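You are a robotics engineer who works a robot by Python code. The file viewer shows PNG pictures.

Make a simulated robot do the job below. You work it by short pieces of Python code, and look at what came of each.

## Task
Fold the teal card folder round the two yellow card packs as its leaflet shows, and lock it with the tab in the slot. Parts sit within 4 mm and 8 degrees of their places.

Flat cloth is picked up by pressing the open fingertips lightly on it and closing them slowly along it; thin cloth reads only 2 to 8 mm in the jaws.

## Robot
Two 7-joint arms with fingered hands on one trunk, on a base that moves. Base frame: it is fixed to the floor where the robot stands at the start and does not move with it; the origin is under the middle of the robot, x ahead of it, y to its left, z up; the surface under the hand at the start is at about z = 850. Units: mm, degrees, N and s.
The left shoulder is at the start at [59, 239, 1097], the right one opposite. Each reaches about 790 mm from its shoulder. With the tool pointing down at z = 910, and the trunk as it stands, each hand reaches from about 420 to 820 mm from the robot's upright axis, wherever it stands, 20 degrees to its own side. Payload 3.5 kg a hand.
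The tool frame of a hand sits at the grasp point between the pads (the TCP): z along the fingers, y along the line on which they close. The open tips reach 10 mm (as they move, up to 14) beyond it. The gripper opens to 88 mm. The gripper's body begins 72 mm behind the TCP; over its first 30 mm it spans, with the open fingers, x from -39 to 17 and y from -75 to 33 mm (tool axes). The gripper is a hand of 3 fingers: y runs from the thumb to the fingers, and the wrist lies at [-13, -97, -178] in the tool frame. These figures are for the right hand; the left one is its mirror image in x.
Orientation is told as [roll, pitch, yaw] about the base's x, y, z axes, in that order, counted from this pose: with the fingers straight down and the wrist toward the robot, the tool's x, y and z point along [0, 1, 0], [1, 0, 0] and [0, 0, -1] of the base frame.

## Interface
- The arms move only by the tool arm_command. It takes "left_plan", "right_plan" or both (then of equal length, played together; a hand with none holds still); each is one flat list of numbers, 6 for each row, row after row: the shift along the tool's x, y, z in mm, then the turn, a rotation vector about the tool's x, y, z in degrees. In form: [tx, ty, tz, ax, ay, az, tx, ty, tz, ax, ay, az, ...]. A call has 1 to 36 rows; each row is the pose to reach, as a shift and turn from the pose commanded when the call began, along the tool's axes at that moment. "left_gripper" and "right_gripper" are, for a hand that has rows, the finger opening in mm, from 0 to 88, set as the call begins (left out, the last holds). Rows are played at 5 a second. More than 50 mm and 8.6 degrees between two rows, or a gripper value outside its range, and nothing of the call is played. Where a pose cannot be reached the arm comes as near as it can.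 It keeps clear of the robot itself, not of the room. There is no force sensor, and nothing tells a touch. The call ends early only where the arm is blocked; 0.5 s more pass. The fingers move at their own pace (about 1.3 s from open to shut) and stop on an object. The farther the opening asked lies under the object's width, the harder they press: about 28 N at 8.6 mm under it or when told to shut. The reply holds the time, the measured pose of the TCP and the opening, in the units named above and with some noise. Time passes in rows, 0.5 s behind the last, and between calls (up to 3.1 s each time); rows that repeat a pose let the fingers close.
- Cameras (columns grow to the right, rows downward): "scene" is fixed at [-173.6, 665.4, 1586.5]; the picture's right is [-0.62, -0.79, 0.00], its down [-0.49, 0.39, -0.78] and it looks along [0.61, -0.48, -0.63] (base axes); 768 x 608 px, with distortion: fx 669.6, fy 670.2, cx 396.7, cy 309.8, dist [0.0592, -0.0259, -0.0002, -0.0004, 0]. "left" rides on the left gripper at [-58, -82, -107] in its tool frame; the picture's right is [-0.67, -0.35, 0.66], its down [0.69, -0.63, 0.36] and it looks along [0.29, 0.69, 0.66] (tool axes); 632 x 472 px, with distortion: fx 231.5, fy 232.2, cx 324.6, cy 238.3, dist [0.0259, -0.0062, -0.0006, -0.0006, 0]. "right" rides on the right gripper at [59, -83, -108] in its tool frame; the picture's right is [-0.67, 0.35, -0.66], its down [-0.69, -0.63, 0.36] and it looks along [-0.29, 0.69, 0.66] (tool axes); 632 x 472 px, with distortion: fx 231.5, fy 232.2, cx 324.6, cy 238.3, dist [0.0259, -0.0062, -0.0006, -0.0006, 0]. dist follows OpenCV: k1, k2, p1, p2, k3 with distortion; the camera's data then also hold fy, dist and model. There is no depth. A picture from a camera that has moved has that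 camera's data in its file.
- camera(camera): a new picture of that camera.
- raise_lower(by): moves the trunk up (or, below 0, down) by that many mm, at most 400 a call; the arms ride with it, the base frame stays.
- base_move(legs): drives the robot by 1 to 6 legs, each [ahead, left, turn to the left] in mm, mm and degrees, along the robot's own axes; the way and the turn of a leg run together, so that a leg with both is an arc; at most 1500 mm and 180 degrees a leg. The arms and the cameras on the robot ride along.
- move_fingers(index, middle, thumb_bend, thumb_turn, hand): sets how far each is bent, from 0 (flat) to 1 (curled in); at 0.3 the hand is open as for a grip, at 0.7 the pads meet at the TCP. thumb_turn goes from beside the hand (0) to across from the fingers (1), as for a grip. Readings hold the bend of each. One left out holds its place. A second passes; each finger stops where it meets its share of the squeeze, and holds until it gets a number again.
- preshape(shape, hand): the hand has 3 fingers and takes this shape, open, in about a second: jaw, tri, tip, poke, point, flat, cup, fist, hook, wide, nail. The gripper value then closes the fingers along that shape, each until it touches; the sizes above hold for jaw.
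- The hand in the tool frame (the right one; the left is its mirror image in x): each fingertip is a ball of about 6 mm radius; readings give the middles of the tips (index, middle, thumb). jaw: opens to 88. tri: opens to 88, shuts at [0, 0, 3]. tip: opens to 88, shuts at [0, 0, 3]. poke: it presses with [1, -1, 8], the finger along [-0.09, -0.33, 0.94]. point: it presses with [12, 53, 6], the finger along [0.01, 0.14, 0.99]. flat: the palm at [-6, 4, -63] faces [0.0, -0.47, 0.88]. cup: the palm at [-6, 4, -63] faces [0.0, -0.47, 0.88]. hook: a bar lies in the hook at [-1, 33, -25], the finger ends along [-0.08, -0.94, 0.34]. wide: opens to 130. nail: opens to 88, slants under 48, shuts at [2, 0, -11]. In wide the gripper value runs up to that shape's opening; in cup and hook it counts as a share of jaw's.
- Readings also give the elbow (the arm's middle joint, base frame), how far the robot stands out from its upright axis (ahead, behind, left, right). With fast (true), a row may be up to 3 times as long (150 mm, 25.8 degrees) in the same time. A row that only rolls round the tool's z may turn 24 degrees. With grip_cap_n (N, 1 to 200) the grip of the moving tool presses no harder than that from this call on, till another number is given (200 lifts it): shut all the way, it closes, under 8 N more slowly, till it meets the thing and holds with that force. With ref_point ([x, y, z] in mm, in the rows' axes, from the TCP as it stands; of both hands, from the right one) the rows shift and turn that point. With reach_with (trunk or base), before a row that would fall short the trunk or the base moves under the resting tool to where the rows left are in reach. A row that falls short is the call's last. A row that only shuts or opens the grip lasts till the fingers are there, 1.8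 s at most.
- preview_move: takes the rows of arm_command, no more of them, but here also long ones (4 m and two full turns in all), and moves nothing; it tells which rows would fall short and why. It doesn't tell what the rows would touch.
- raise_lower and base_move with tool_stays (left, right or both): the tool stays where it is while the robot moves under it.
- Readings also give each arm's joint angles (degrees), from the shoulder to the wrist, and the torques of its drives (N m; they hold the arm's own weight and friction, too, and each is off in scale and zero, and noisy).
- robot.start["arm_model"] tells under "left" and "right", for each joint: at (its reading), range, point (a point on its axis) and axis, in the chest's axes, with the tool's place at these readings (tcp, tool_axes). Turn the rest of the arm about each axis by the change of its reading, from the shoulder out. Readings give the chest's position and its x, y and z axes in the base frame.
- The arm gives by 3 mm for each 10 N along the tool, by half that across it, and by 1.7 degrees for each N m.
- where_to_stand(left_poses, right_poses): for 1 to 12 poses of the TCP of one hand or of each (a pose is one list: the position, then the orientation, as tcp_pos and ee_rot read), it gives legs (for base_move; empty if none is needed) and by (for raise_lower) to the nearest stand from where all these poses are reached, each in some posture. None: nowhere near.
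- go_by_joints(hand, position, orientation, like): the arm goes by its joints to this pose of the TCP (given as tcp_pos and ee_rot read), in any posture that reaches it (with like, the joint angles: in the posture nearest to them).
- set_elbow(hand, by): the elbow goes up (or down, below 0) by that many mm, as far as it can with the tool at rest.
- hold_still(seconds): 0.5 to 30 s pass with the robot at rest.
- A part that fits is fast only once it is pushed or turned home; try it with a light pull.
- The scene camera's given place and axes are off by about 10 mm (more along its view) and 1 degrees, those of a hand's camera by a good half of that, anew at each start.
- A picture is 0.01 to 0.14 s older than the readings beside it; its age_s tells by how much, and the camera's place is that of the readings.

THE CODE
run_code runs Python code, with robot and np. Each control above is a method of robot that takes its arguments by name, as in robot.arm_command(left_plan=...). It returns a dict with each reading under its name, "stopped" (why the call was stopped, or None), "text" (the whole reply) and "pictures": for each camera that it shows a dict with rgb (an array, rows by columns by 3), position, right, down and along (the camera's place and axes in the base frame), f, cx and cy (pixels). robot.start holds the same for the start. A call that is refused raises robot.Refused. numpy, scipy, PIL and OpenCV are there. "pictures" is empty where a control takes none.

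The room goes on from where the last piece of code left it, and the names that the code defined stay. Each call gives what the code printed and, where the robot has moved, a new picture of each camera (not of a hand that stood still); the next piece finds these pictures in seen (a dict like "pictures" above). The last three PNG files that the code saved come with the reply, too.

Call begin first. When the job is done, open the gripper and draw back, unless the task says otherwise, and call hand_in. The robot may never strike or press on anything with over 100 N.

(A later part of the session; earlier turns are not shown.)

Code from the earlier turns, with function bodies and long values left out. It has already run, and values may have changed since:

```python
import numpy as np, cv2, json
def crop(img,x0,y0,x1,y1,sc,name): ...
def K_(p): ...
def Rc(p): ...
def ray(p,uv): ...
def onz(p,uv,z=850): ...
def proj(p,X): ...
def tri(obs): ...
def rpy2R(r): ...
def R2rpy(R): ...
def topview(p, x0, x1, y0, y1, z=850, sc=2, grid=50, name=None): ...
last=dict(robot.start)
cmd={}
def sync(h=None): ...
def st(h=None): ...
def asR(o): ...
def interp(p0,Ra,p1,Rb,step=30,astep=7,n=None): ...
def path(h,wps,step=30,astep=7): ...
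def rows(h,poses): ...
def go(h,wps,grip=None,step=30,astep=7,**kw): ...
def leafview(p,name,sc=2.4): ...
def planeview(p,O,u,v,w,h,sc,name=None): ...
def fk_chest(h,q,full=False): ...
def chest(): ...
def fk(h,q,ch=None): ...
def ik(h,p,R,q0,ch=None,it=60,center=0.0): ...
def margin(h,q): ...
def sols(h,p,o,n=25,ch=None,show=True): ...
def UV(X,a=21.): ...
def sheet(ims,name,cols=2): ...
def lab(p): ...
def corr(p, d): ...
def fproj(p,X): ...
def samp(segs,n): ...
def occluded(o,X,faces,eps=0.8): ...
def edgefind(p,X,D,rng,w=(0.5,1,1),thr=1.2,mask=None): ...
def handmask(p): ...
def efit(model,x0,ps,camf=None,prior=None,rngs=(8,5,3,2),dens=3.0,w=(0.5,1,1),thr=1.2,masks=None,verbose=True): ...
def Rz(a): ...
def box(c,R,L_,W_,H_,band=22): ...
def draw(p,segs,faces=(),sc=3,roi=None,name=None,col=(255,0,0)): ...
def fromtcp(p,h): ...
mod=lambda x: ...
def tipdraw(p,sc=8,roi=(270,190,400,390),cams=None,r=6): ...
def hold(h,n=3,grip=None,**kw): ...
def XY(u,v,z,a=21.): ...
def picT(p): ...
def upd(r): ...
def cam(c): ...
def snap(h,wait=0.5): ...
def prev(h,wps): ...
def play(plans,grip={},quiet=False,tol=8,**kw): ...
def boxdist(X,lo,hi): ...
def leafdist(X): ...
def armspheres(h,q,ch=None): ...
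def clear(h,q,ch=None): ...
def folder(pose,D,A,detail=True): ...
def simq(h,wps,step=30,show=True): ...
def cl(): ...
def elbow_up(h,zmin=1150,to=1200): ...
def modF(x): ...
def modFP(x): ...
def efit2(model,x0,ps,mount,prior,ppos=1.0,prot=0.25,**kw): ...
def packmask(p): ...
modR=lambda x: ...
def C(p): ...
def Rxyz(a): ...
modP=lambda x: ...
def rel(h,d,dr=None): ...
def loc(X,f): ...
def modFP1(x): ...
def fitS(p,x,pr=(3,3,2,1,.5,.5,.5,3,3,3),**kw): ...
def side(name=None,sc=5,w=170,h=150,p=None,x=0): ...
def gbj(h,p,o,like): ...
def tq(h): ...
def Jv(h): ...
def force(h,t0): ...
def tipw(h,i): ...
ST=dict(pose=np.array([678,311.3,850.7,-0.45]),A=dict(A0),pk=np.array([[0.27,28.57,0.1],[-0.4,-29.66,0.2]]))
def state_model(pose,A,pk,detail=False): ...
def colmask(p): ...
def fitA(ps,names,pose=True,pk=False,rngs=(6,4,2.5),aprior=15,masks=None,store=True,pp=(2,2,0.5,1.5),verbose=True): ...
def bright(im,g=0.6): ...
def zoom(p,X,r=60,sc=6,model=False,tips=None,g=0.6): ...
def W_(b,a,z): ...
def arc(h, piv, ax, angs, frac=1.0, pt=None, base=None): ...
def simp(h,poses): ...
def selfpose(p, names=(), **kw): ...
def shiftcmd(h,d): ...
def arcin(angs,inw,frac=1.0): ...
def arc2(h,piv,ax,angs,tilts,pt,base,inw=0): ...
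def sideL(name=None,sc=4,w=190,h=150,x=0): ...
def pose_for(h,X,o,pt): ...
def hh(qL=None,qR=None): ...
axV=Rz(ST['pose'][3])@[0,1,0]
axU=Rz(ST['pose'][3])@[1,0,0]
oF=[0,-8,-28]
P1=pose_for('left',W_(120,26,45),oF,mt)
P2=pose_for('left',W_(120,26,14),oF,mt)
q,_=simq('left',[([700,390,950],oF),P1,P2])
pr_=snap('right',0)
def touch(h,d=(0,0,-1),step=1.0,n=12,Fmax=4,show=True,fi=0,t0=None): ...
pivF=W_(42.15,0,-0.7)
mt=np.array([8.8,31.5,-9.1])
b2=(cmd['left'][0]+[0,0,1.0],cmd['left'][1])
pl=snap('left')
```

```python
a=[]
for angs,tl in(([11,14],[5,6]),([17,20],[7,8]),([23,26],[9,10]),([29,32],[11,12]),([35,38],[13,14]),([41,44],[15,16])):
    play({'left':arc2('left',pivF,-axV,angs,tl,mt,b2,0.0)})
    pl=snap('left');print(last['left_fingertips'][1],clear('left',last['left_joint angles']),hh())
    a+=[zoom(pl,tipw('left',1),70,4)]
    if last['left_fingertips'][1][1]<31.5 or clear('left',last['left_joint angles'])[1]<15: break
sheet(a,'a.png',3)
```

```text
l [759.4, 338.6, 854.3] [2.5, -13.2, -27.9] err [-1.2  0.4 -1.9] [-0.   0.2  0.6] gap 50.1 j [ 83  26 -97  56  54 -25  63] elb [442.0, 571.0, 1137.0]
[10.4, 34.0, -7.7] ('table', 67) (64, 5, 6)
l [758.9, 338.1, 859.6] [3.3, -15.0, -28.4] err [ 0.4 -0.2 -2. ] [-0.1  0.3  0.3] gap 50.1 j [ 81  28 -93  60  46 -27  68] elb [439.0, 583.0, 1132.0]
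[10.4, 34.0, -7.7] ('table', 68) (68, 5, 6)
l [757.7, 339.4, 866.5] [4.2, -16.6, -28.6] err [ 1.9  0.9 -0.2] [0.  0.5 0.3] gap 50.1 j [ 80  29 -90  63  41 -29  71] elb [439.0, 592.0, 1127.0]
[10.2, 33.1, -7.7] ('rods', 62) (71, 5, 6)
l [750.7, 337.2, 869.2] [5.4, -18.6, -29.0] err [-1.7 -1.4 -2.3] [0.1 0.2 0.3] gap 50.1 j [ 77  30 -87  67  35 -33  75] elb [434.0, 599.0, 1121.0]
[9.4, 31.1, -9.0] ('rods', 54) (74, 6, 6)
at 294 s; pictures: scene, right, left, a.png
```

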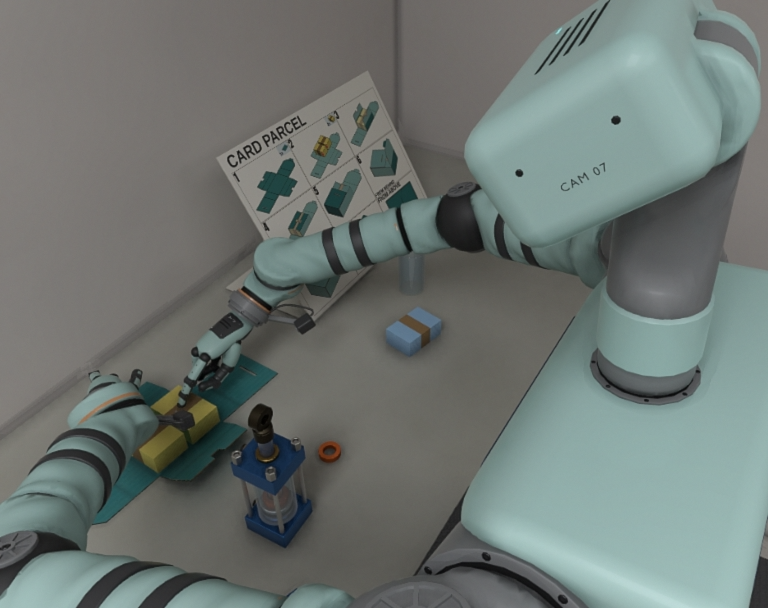

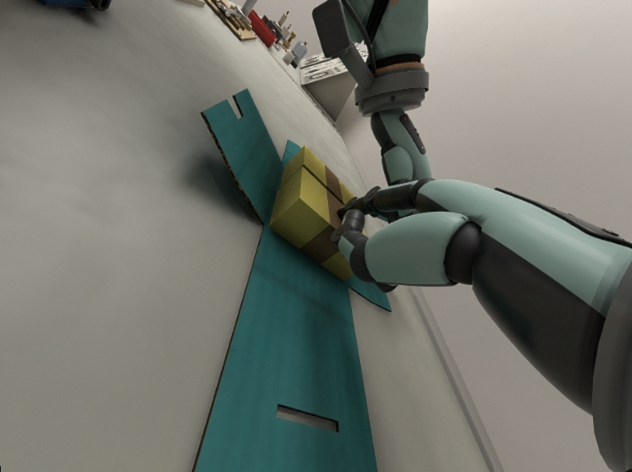

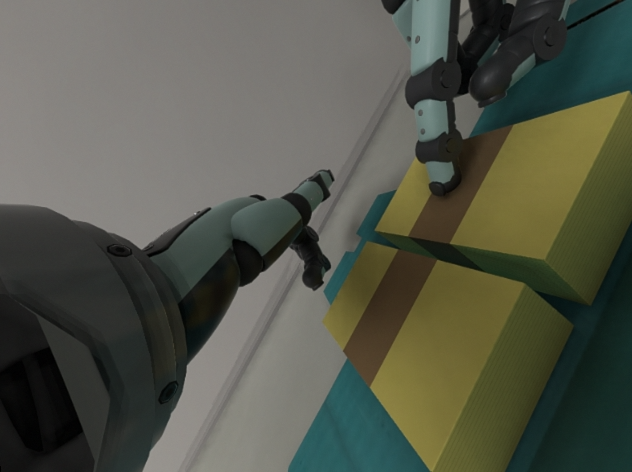

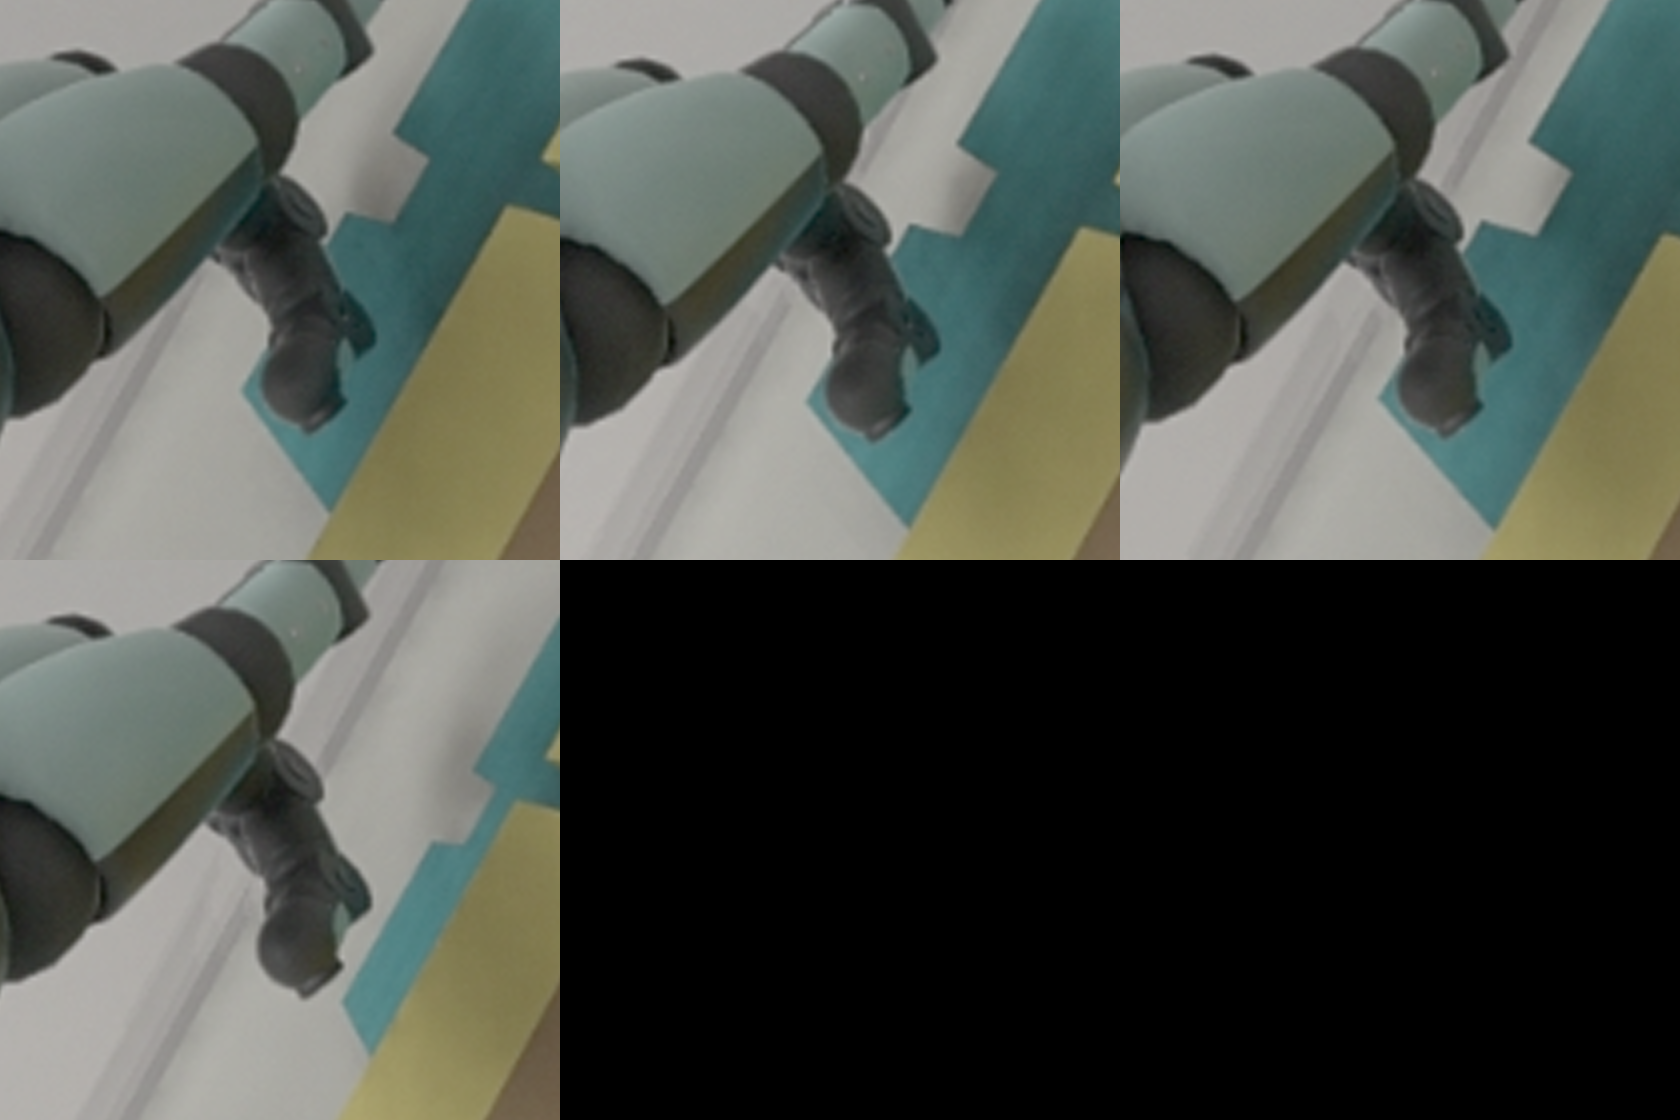

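```python
pr_=snap('right',0)
qs=fitA([pl,pr_],['n1','n2','f1','f2'],pk=True,aprior=5)
axV=Rz(ST['pose'][3])@[0,1,0];axU=Rz(ST['pose'][3])@[1,0,0];pivF=W_(42.15,0,-0.7)
mt0=np.array([8.8,30.9,-9.1])
go('left',[pose_for('left',W_(119,26,30),oF,mt0),pose_for('left',W_(119,26,10),oF,mt0)],step=8,astep=4)
t0L=touch('left',n=12,Fmax=2.5,fi=1)
```

```text
n [244, 322] med|r| 0.165 inl 0.91
pose [683.2 310.6 850.9  -2.7] {'n1': 25.3, 'n2': 1.4, 'f1': -0.0, 'f2': 1.5} pk [  0.7  28.2   0.1  -0.5 -29.4   0.2] dv [[1.1, -0.2, 1.6], [-0.2, -0.4, 1.2]]
l [773.3, 336.1, 845.9] [0.0, -7.9, -27.9] err [ 0.  -1.  -1.7] [0.  0.1 0.1] gap 50.1 j [  85   19 -103   41   96  -22   28] elb [444.0, 532.0, 1135.0]
[119.4  26.5   7.9] [119.6  27.1   6.7] [9.4, 31.1, -9.0] [ 1.3 -0.7 -1.4]
[119.4  26.5   6.9] [119.4  27.2   5.2] [9.4, 31.1, -9.0] [ 0.7 -0.3 -0.6]
[119.4  26.5   5.9] [118.6  26.5   5.8] [9.4, 31.1, -9.0] [0.7 0.2 1.6]
[119.4  26.5   4.9] [118.4  26.7   5.5] [9.4, 31.1, -9.0] [ 1.2 -1.   2.5]
[119.   26.4   5. ] [118.5  25.8   5. ] [9.2, 30.9, -10.1] [1.5 0.5 4.7]
at 300 s; pictures: scene, right, left
```

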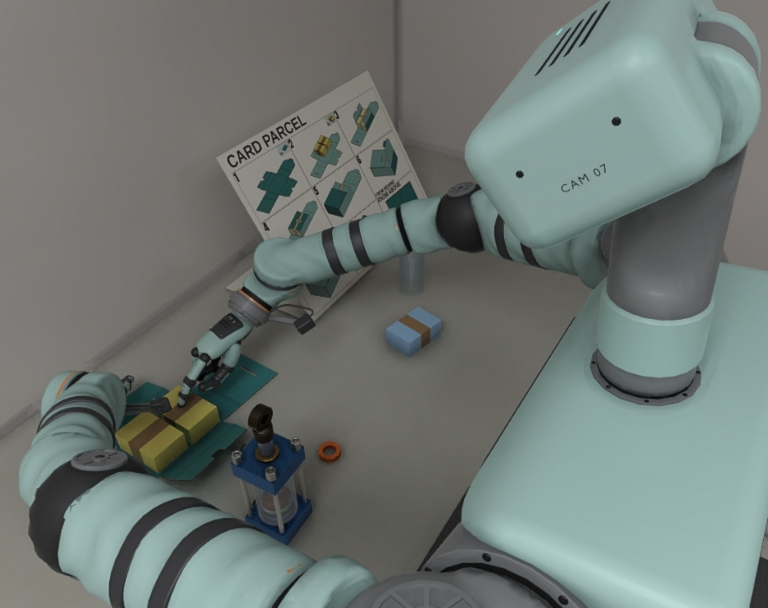

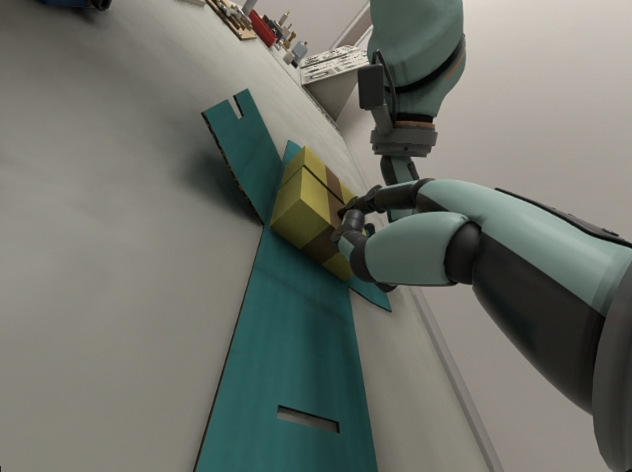

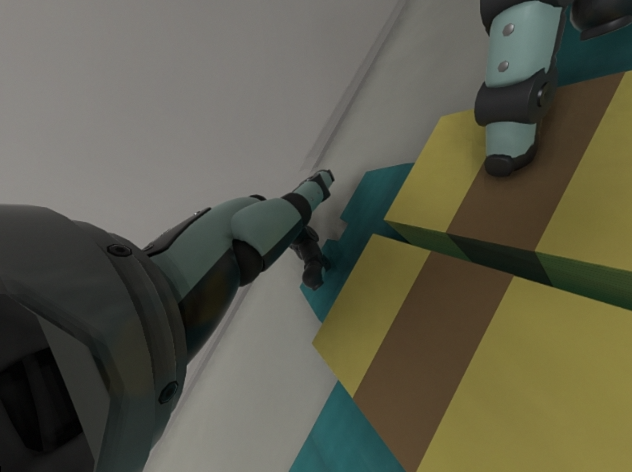

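```python
go('left',[rel('left',-axU*10.5+[0,0,0.5])],step=1.5);print(last['left_fingertips'][1],loc(tipw('left',1),ST['pose']).round(1))
b2=(cmd['left'][0]+[0,0,1.2],cmd['left'][1]);a=[];inw=0;ang=0
while ang<48:
    angs=[ang+2,ang+4];ang+=4
    inw+=0.3 if ang>8 else 0
    play({'left':arc2('left',pivF,-axV,angs,[min(x*0.6,22) for x in angs],mt,b2,inw)},quiet=True);hold('left',1,quiet=True)
    y=last['left_fingertips'][1][1];c=clear('left',last['left_joint angles']);print(ang,round(inw,1),last['left_fingertips'][1],c,hh(),np.round(last['left_joint angles']),last['left_elbow'])
    if ang%8==0: a+=[zoom(snap('left',0),tipw('left',1),70,4)]
    if y<32 and ang>4 or c[1]<15: break
    if y<35: inw+=0.6
    if y>38: inw-=0.5
pl=snap('left');a+=[zoom(pl,tipw('left',1),70,4)]
sheet(a[-6:],'a.png',3)
```

```text
l [762.8, 337.2, 842.3] [0.0, -8.3, -27.9] err [ 0.  -0.3  0.2] [-0.1 -0.3  0.1] gap 50.1 j [  87   20 -108   46   88  -19   39] elb [445.0, 538.0, 1142.0]
[9.1, 32.7, -9.5] [110.2  25.3   5.5]
4 0 [8.5, 32.6, -7.7] ('table', 66) (60, 5, 6) [  88.   22. -110.   49.   77.  -17.   50.] [446.0, 546.0, 1151.0]
8 0.6 [9.2, 34.3, -7.9] ('table', 63) (62, 5, 6) [  86.   24. -105.   54.   59.  -20.   64.] [448.0, 559.0, 1149.0]
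12 1.5 [9.2, 34.3, -7.9] ('table', 62) (64, 5, 6) [  84.   26. -100.   57.   48.  -23.   70.] [444.0, 571.0, 1138.0]
16 2.4 [9.8, 35.0, -8.4] ('table', 59) (65, 5, 6) [ 81.  27. -95.  60.  39. -26.  75.] [442.0, 579.0, 1132.0]
20 2.7 [9.8, 35.0, -8.4] ('rods', 55) (67, 5, 6) [ 79.  28. -91.  62.  33. -29.  78.] [438.0, 590.0, 1121.0]
24 3.0 [9.8, 35.0, -8.4] ('rods', 45) (68, 5, 6) [ 76.  29. -88.  65.  27. -31.  80.] [435.0, 597.0, 1112.0]
28 3.3 [9.8, 35.0, -8.4] ('rods', 35) (70, 5, 6) [ 74.  30. -85.  67.  21. -33.  83.] [430.0, 604.0, 1103.0]
32 3.6 [9.8, 35.0, -8.4] ('rods', 29) (70, 6, 6) [ 73.  30. -84.  68.  15. -34.  86.] [425.0, 609.0, 1100.0]
36 3.9 [10.1, 35.6, -7.8] ('rods', 21) (68, 6, 6) [ 71.  30. -82.  70.  11. -36.  88.] [423.0, 613.0, 1088.0]
40 4.2 [9.0, 30.5, -8.7] ('rods', 20) (68, 6, 6) [ 70.  31. -81.  72.  10. -38.  88.] [420.0, 614.0, 1089.0]
at 316 s; pictures: scene, right, left, a.png
```

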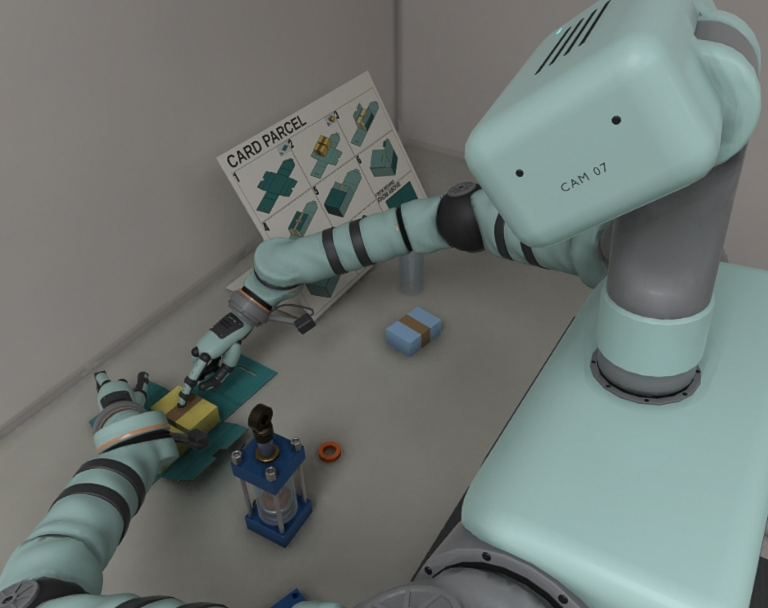

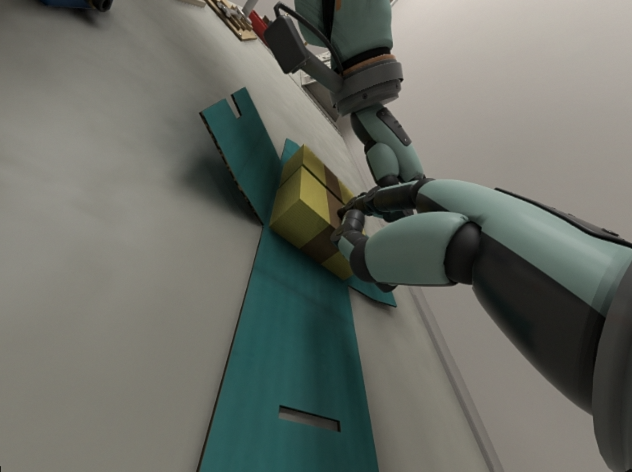

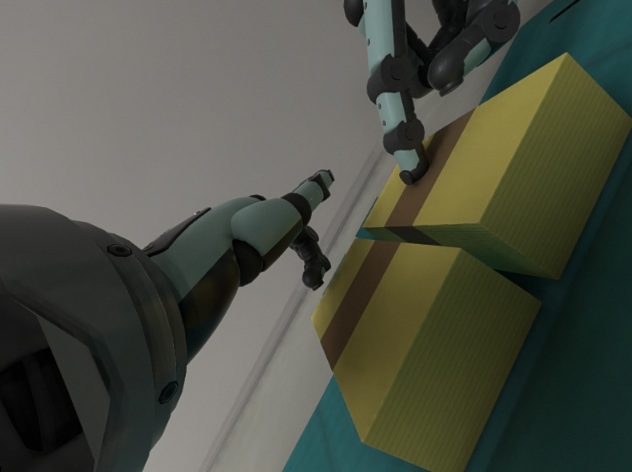

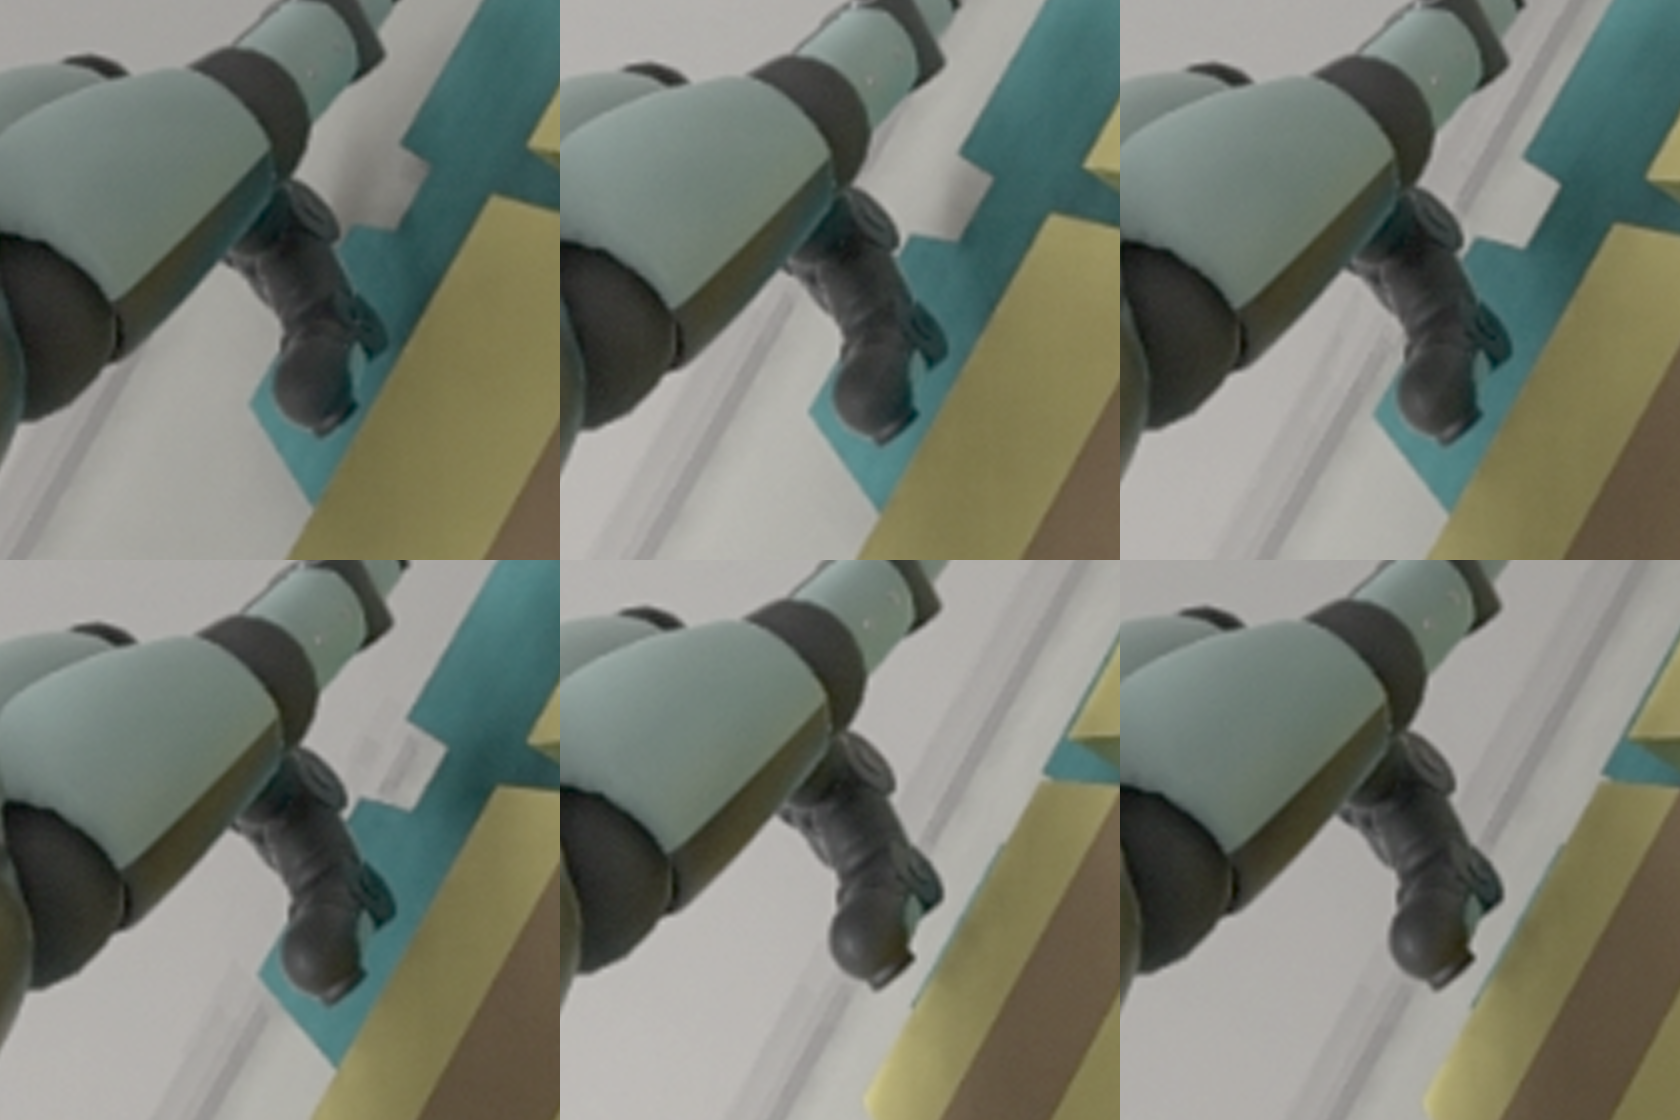

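```python
go('left',[pose_for('left',W_(105,26,60),[0,-15,-28],mt0),pose_for('left',W_(125,26,45),[0,0,-28],mt0)],step=8,astep=4);cl()
pl=snap('left');pr_=snap('right',0)
ST['A']['f1']=5;ST['A']['f2']=3
qs=fitA([pl,pr_],['n1','n2','f1','f2'],pk=True,aprior=8,rngs=(8,6,4,2.5))
for q in qs: q['corrected']=True
sheet([zoom(qs[0],W_(90,20,0),100,3.5,True),zoom(qs[1],W_(90,-50,0),50,7,True)],'a.png')
```

```text
l [778.0, 339.0, 885.2] [0.1, 0.2, -27.7] err [ 0.1  1.5 -1.6] [0.2 0.1 0.3] gap 50.1 j [ 88  15 -97  30 115 -40  14] elb [445.0, 505.0, 1148.0]
clear {'left': ('cyltop', 84), 'right': ('leaf', 50)}
n [200, 319] med|r| 0.154 inl 0.93
pose [682.  311.  851.1  -1.5] {'n1': 24.7, 'n2': 1.9, 'f1': 4.1, 'f2': 5.9} pk [  0.1  28.4   0.   -0.9 -29.1   0.1] dv [[1.6, 0.1, 0.9], [0.0, 0.1, 0.1]]
at 319 s; pictures: scene, left, a.png
```

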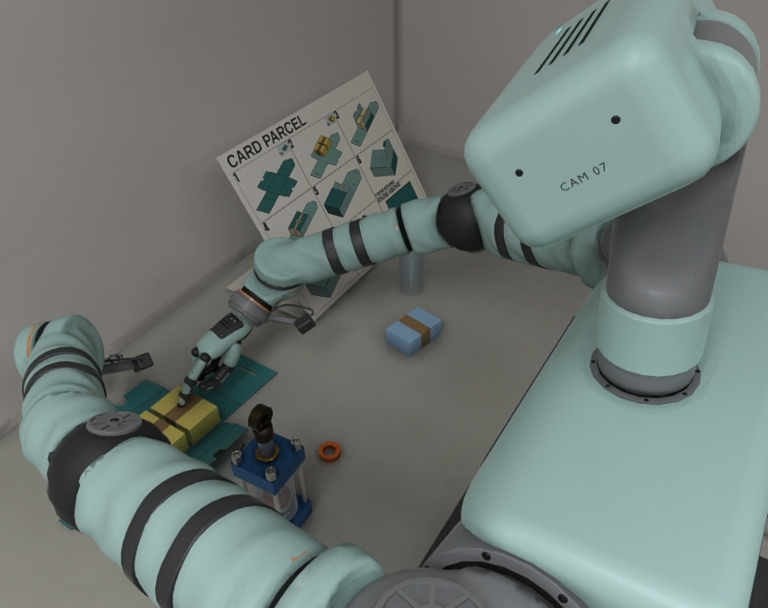

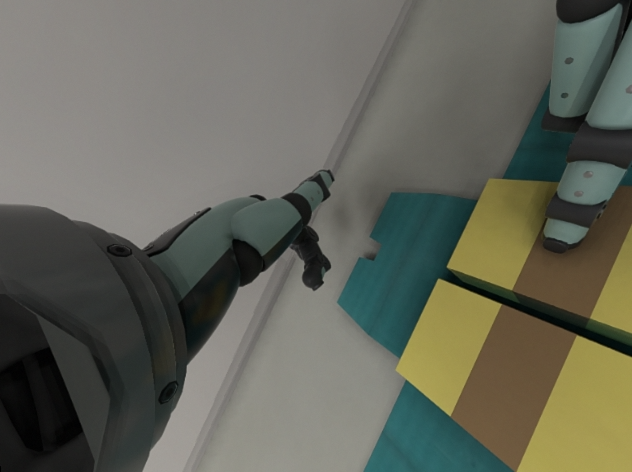

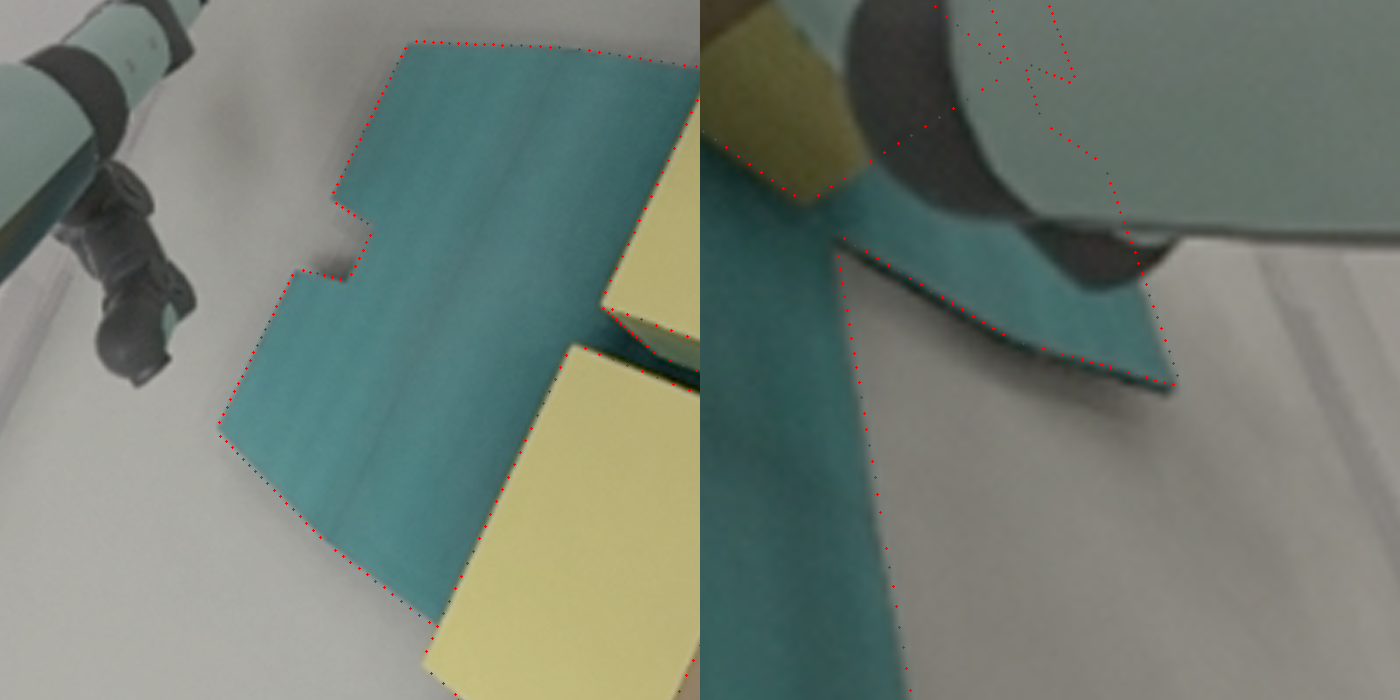

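```python
axV=Rz(ST['pose'][3])@[0,1,0];axU=Rz(ST['pose'][3])@[1,0,0]
oF=[0,-4,-25]
go('left',[pose_for('left',W_(122,26,25),oF,mt0),pose_for('left',W_(122,26,10),oF,mt0)],step=8,astep=4)
t0L=touch('left',n=12,Fmax=1.2,fi=1)
zt=loc(cmd['left'][0]+cmd['left'][1]@mt0,ST['pose'])[2];print(zt)
go('left',[pose_for('left',W_(112,26,zt+0.7),oF,mt0)],step=2);print(last['left_fingertips'][1])
pl=snap('left');a=[zoom(pl,tipw('left',1),70,4)]
def farpt(psi,inw,drop=0,z0=0):
    r=66.6-inw;return W_(42.15+r*np.cos(np.radians(psi))+5.6,26,r*np.sin(np.radians(psi))-3-drop+z0)
for ps,inw in(([9,12,15],2.5),([18,21,24,27],3),([30,33,36,39],3.3),([42,45,48,51],3.5)):
    play({'left':[pose_for('left',farpt(x,inw),oF,mt0) for x in ps]},quiet=True)
    pl=snap('left');print(ps[-1],last['left_fingertips'][1],clear('left',last['left_joint angles']),hh());a+=[zoom(pl,tipw('left',1),70,4)]
sheet(a,'a.png',3)
```

```text
l [772.7, 338.1, 847.0] [0.0, -3.7, -24.9] err [-0.9 -0.4 -2.8] [0.1 0.3 0.1] gap 50.1 j [  88   16 -109   36  109  -27   25] elb [445.0, 515.0, 1140.0]
[121.7  26.3   7.6] [120.8  28.    5.5] [9.0, 30.5, -8.7] [ 0.3 -0.2 -0.6]
[121.7  26.3   6.6] [122.6  25.8   5.5] [9.0, 30.5, -8.7] [ 0.3 -0.4  0.2]
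[121.7  26.3   5.6] [122.6  25.8   5.5] [9.0, 30.5, -8.7] [ 0.2 -0.   1.1]
[121.7  26.3   4.6] [120.5  27.4   4. ] [9.0, 30.5, -8.7] [ 1.  -0.6  3.1]
4.999999999999999
l [763.2, 337.8, 846.4] [0.0, -3.9, -24.9] err [-0.4 -1.   0.9] [0.  0.1 0.1] gap 50.1 j [  90   18 -114   42  104  -23   34] elb [447.0, 525.0, 1153.0]
[9.0, 30.5, -8.7]
15 [9.3, 32.1, -8.6] ('table', 81) (57, 5, 6)
27 [9.3, 32.1, -8.6] ('cyltop', 87) (64, 5, 6)
39 [9.4, 31.8, -7.9] ('cyltop', 88) (71, 5, 6)
51 [9.4, 31.8, -7.9] ('cyltop', 89) (79, 5, 6)
at 333 s; pictures: scene, right, left, a.png
```

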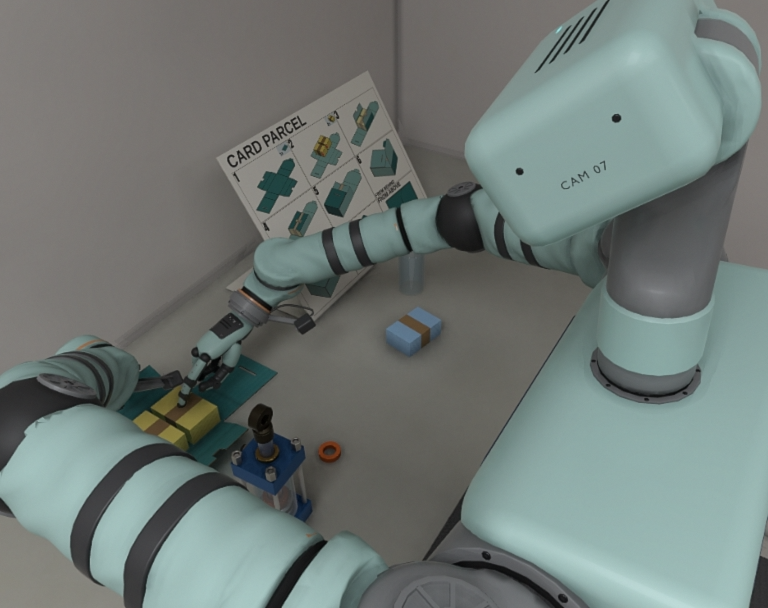

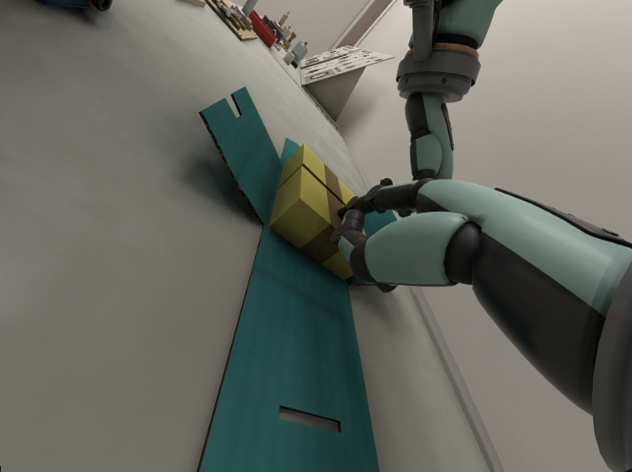

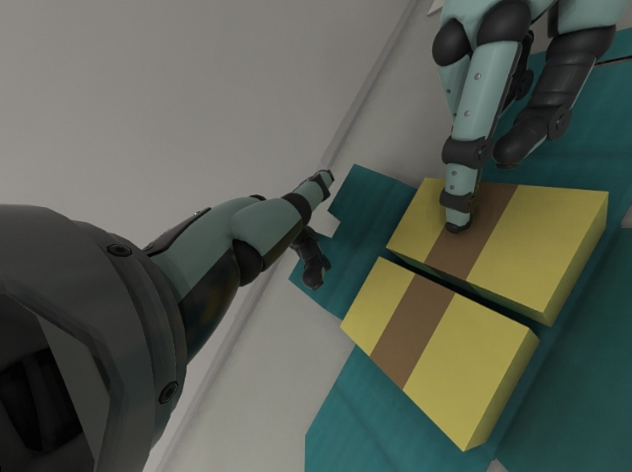

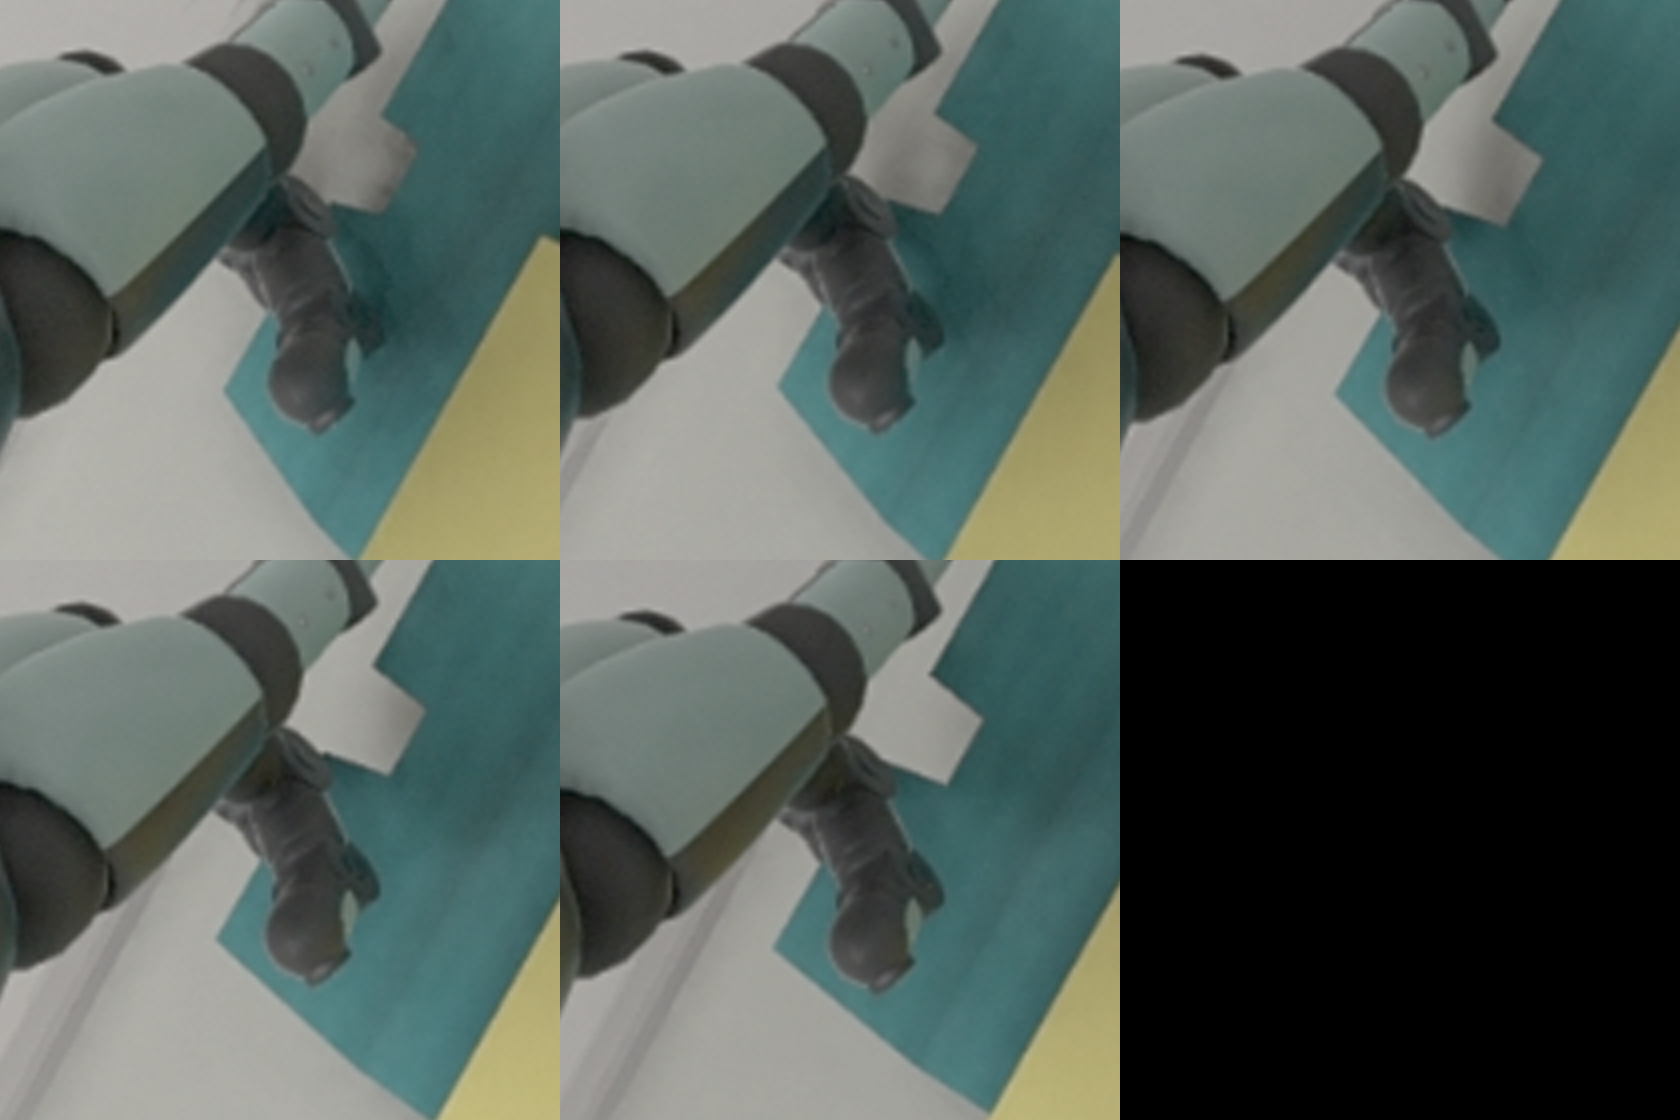

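```python
a=[]
for ps,inw,dr in(([54,58,62,66],3.5,0.5),([70,74,78,82],3.0,1.5),([85,88,91,94],2.5,2.5),([96,98,100,102],2.0,3)):
    play({'left':[pose_for('left',farpt(x,inw,dr),oF,mt0) for x in ps]},quiet=True)
    pl=snap('left');print(ps[-1],last['left_fingertips'][1],loc(tipw('left',1),ST['pose']).round(1),clear('left',last['left_joint angles']),hh());a+=[zoom(pl,tipw('left',1),100,3)]
pr_=snap('right',0)
ST['A']['f1']=90;ST['A']['f2']=18
qs=fitA([pl,pr_],['f1','f2'],pk=True,aprior=8,rngs=(8,6,4,2.5))
for q in qs: q['corrected']=True
sheet(a+[zoom(qs[0],W_(40,20,30),150,2,True),zoom(qs[1],W_(40,-50,40),100,3,True)],'a.png',3)
```

```text
66 [9.4, 31.8, -7.9] [74.  26.7 52.6] ('cyltop', 86) (73, 6, 6)
82 [9.3, 31.7, -9.0] [57.3 26.2 58.1] ('cyl', 71) (66, 6, 6)
94 [9.3, 31.7, -9.0] [43.4 25.2 58.4] ('cyl', 59) (62, 6, 6)
102 [9.3, 31.7, -9.0] [33.3 26.8 56.2] ('cyl', 50) (60, 6, 6)
n [381, 335] med|r| 0.183 inl 0.93
pose [681.8 310.5 851.1  -1.6] {'f1': 97.6, 'f2': 13.1} pk [ -1.   28.2  -0.1  -1.1 -29.3   0.2] dv [[-0.6, -0.1, 0.5], [-0.4, -0.2, -0.3]]
at 340 s; pictures: scene, right, left, a.png
```

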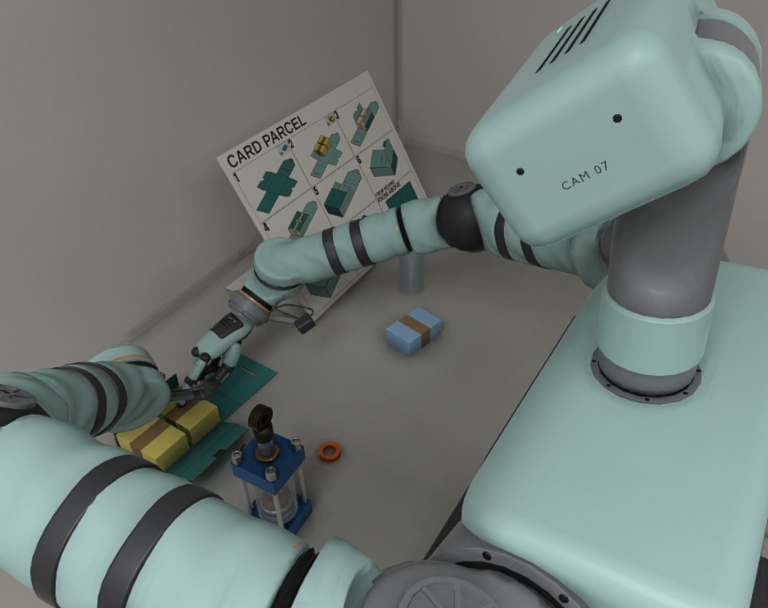

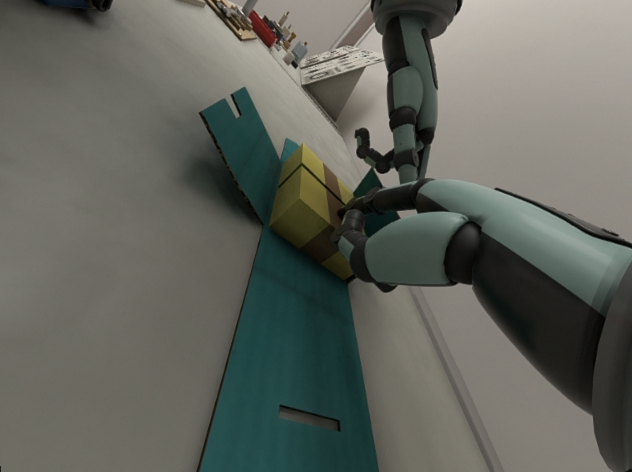

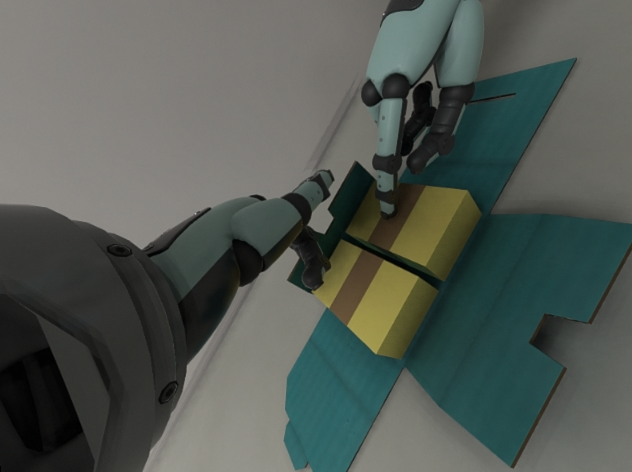

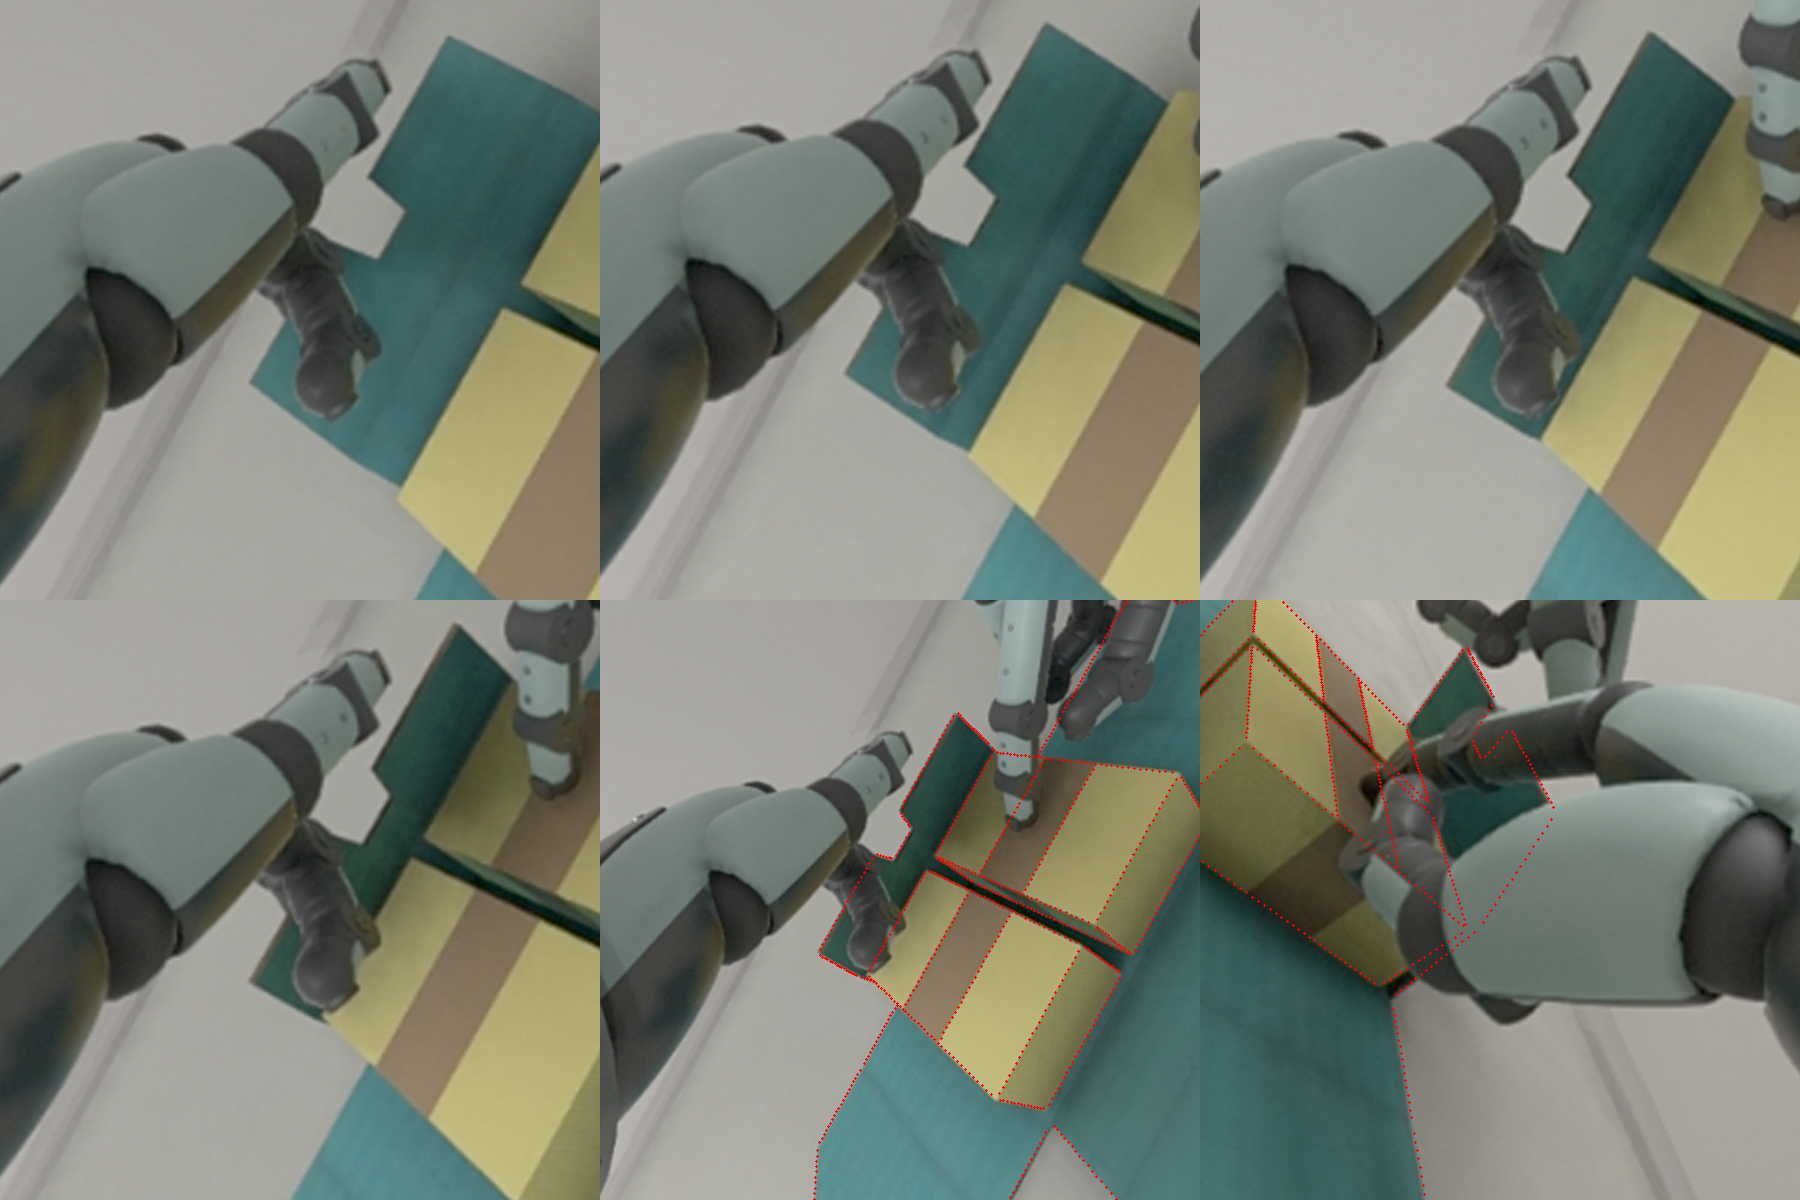

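```python
play({'left':[pose_for('left',farpt(x,2,2),oF,mt0) for x in (98,94,90,85,80,75,70,65,60)]+[pose_for('left',W_(90,26,60),oF,mt0)]},quiet=True)
pl=snap('left');pr_=snap('right',0);a=[zoom(pl,W_(60,20,40),150,2.5)]
go('left',[pose_for('left',W_(95,26,75),oF,mt0),pose_for('left',W_(80,60,100),[0,0,-45],mt0)],step=12);cl()
pl=snap('left');pr_=snap('right',0)
ST['A']['f1']=68;ST['A']['f2']=5
qs=fitA([pl,pr_],['f1','f2'],pk=True,aprior=10,rngs=(12,8,6,4,2.5))
for q in qs: q['corrected']=True
sheet([zoom(qs[0],W_(40,20,30),150,2.5,True),zoom(qs[1],W_(40,-50,40),125,3,True)],'a.png',2)
```

```text
l [734.7, 383.1, 939.8] [-0.4, -0.1, -44.7] err [-0.7 -0.7 -2.2] [-0.4  0.2  0.3] gap 50.1 j [ 91  37 -95  60 120 -41   1] elb [444.0, 613.0, 1204.0]
clear {'left': ('cyl', 125), 'right': ('leaf', 50)}
n [436, 326] med|r| 0.207 inl 0.94
pose [681.3 310.7 851.1  -1.9] {'f1': 63.8, 'f2': 5.4} pk [ -0.8  28.4   0.1  -0.9 -29.6   0.4] dv [[-0.6, 0.0, 0.2], [-0.5, 0.0, -0.2]]
at 346 s; pictures: scene, left, a.png
```

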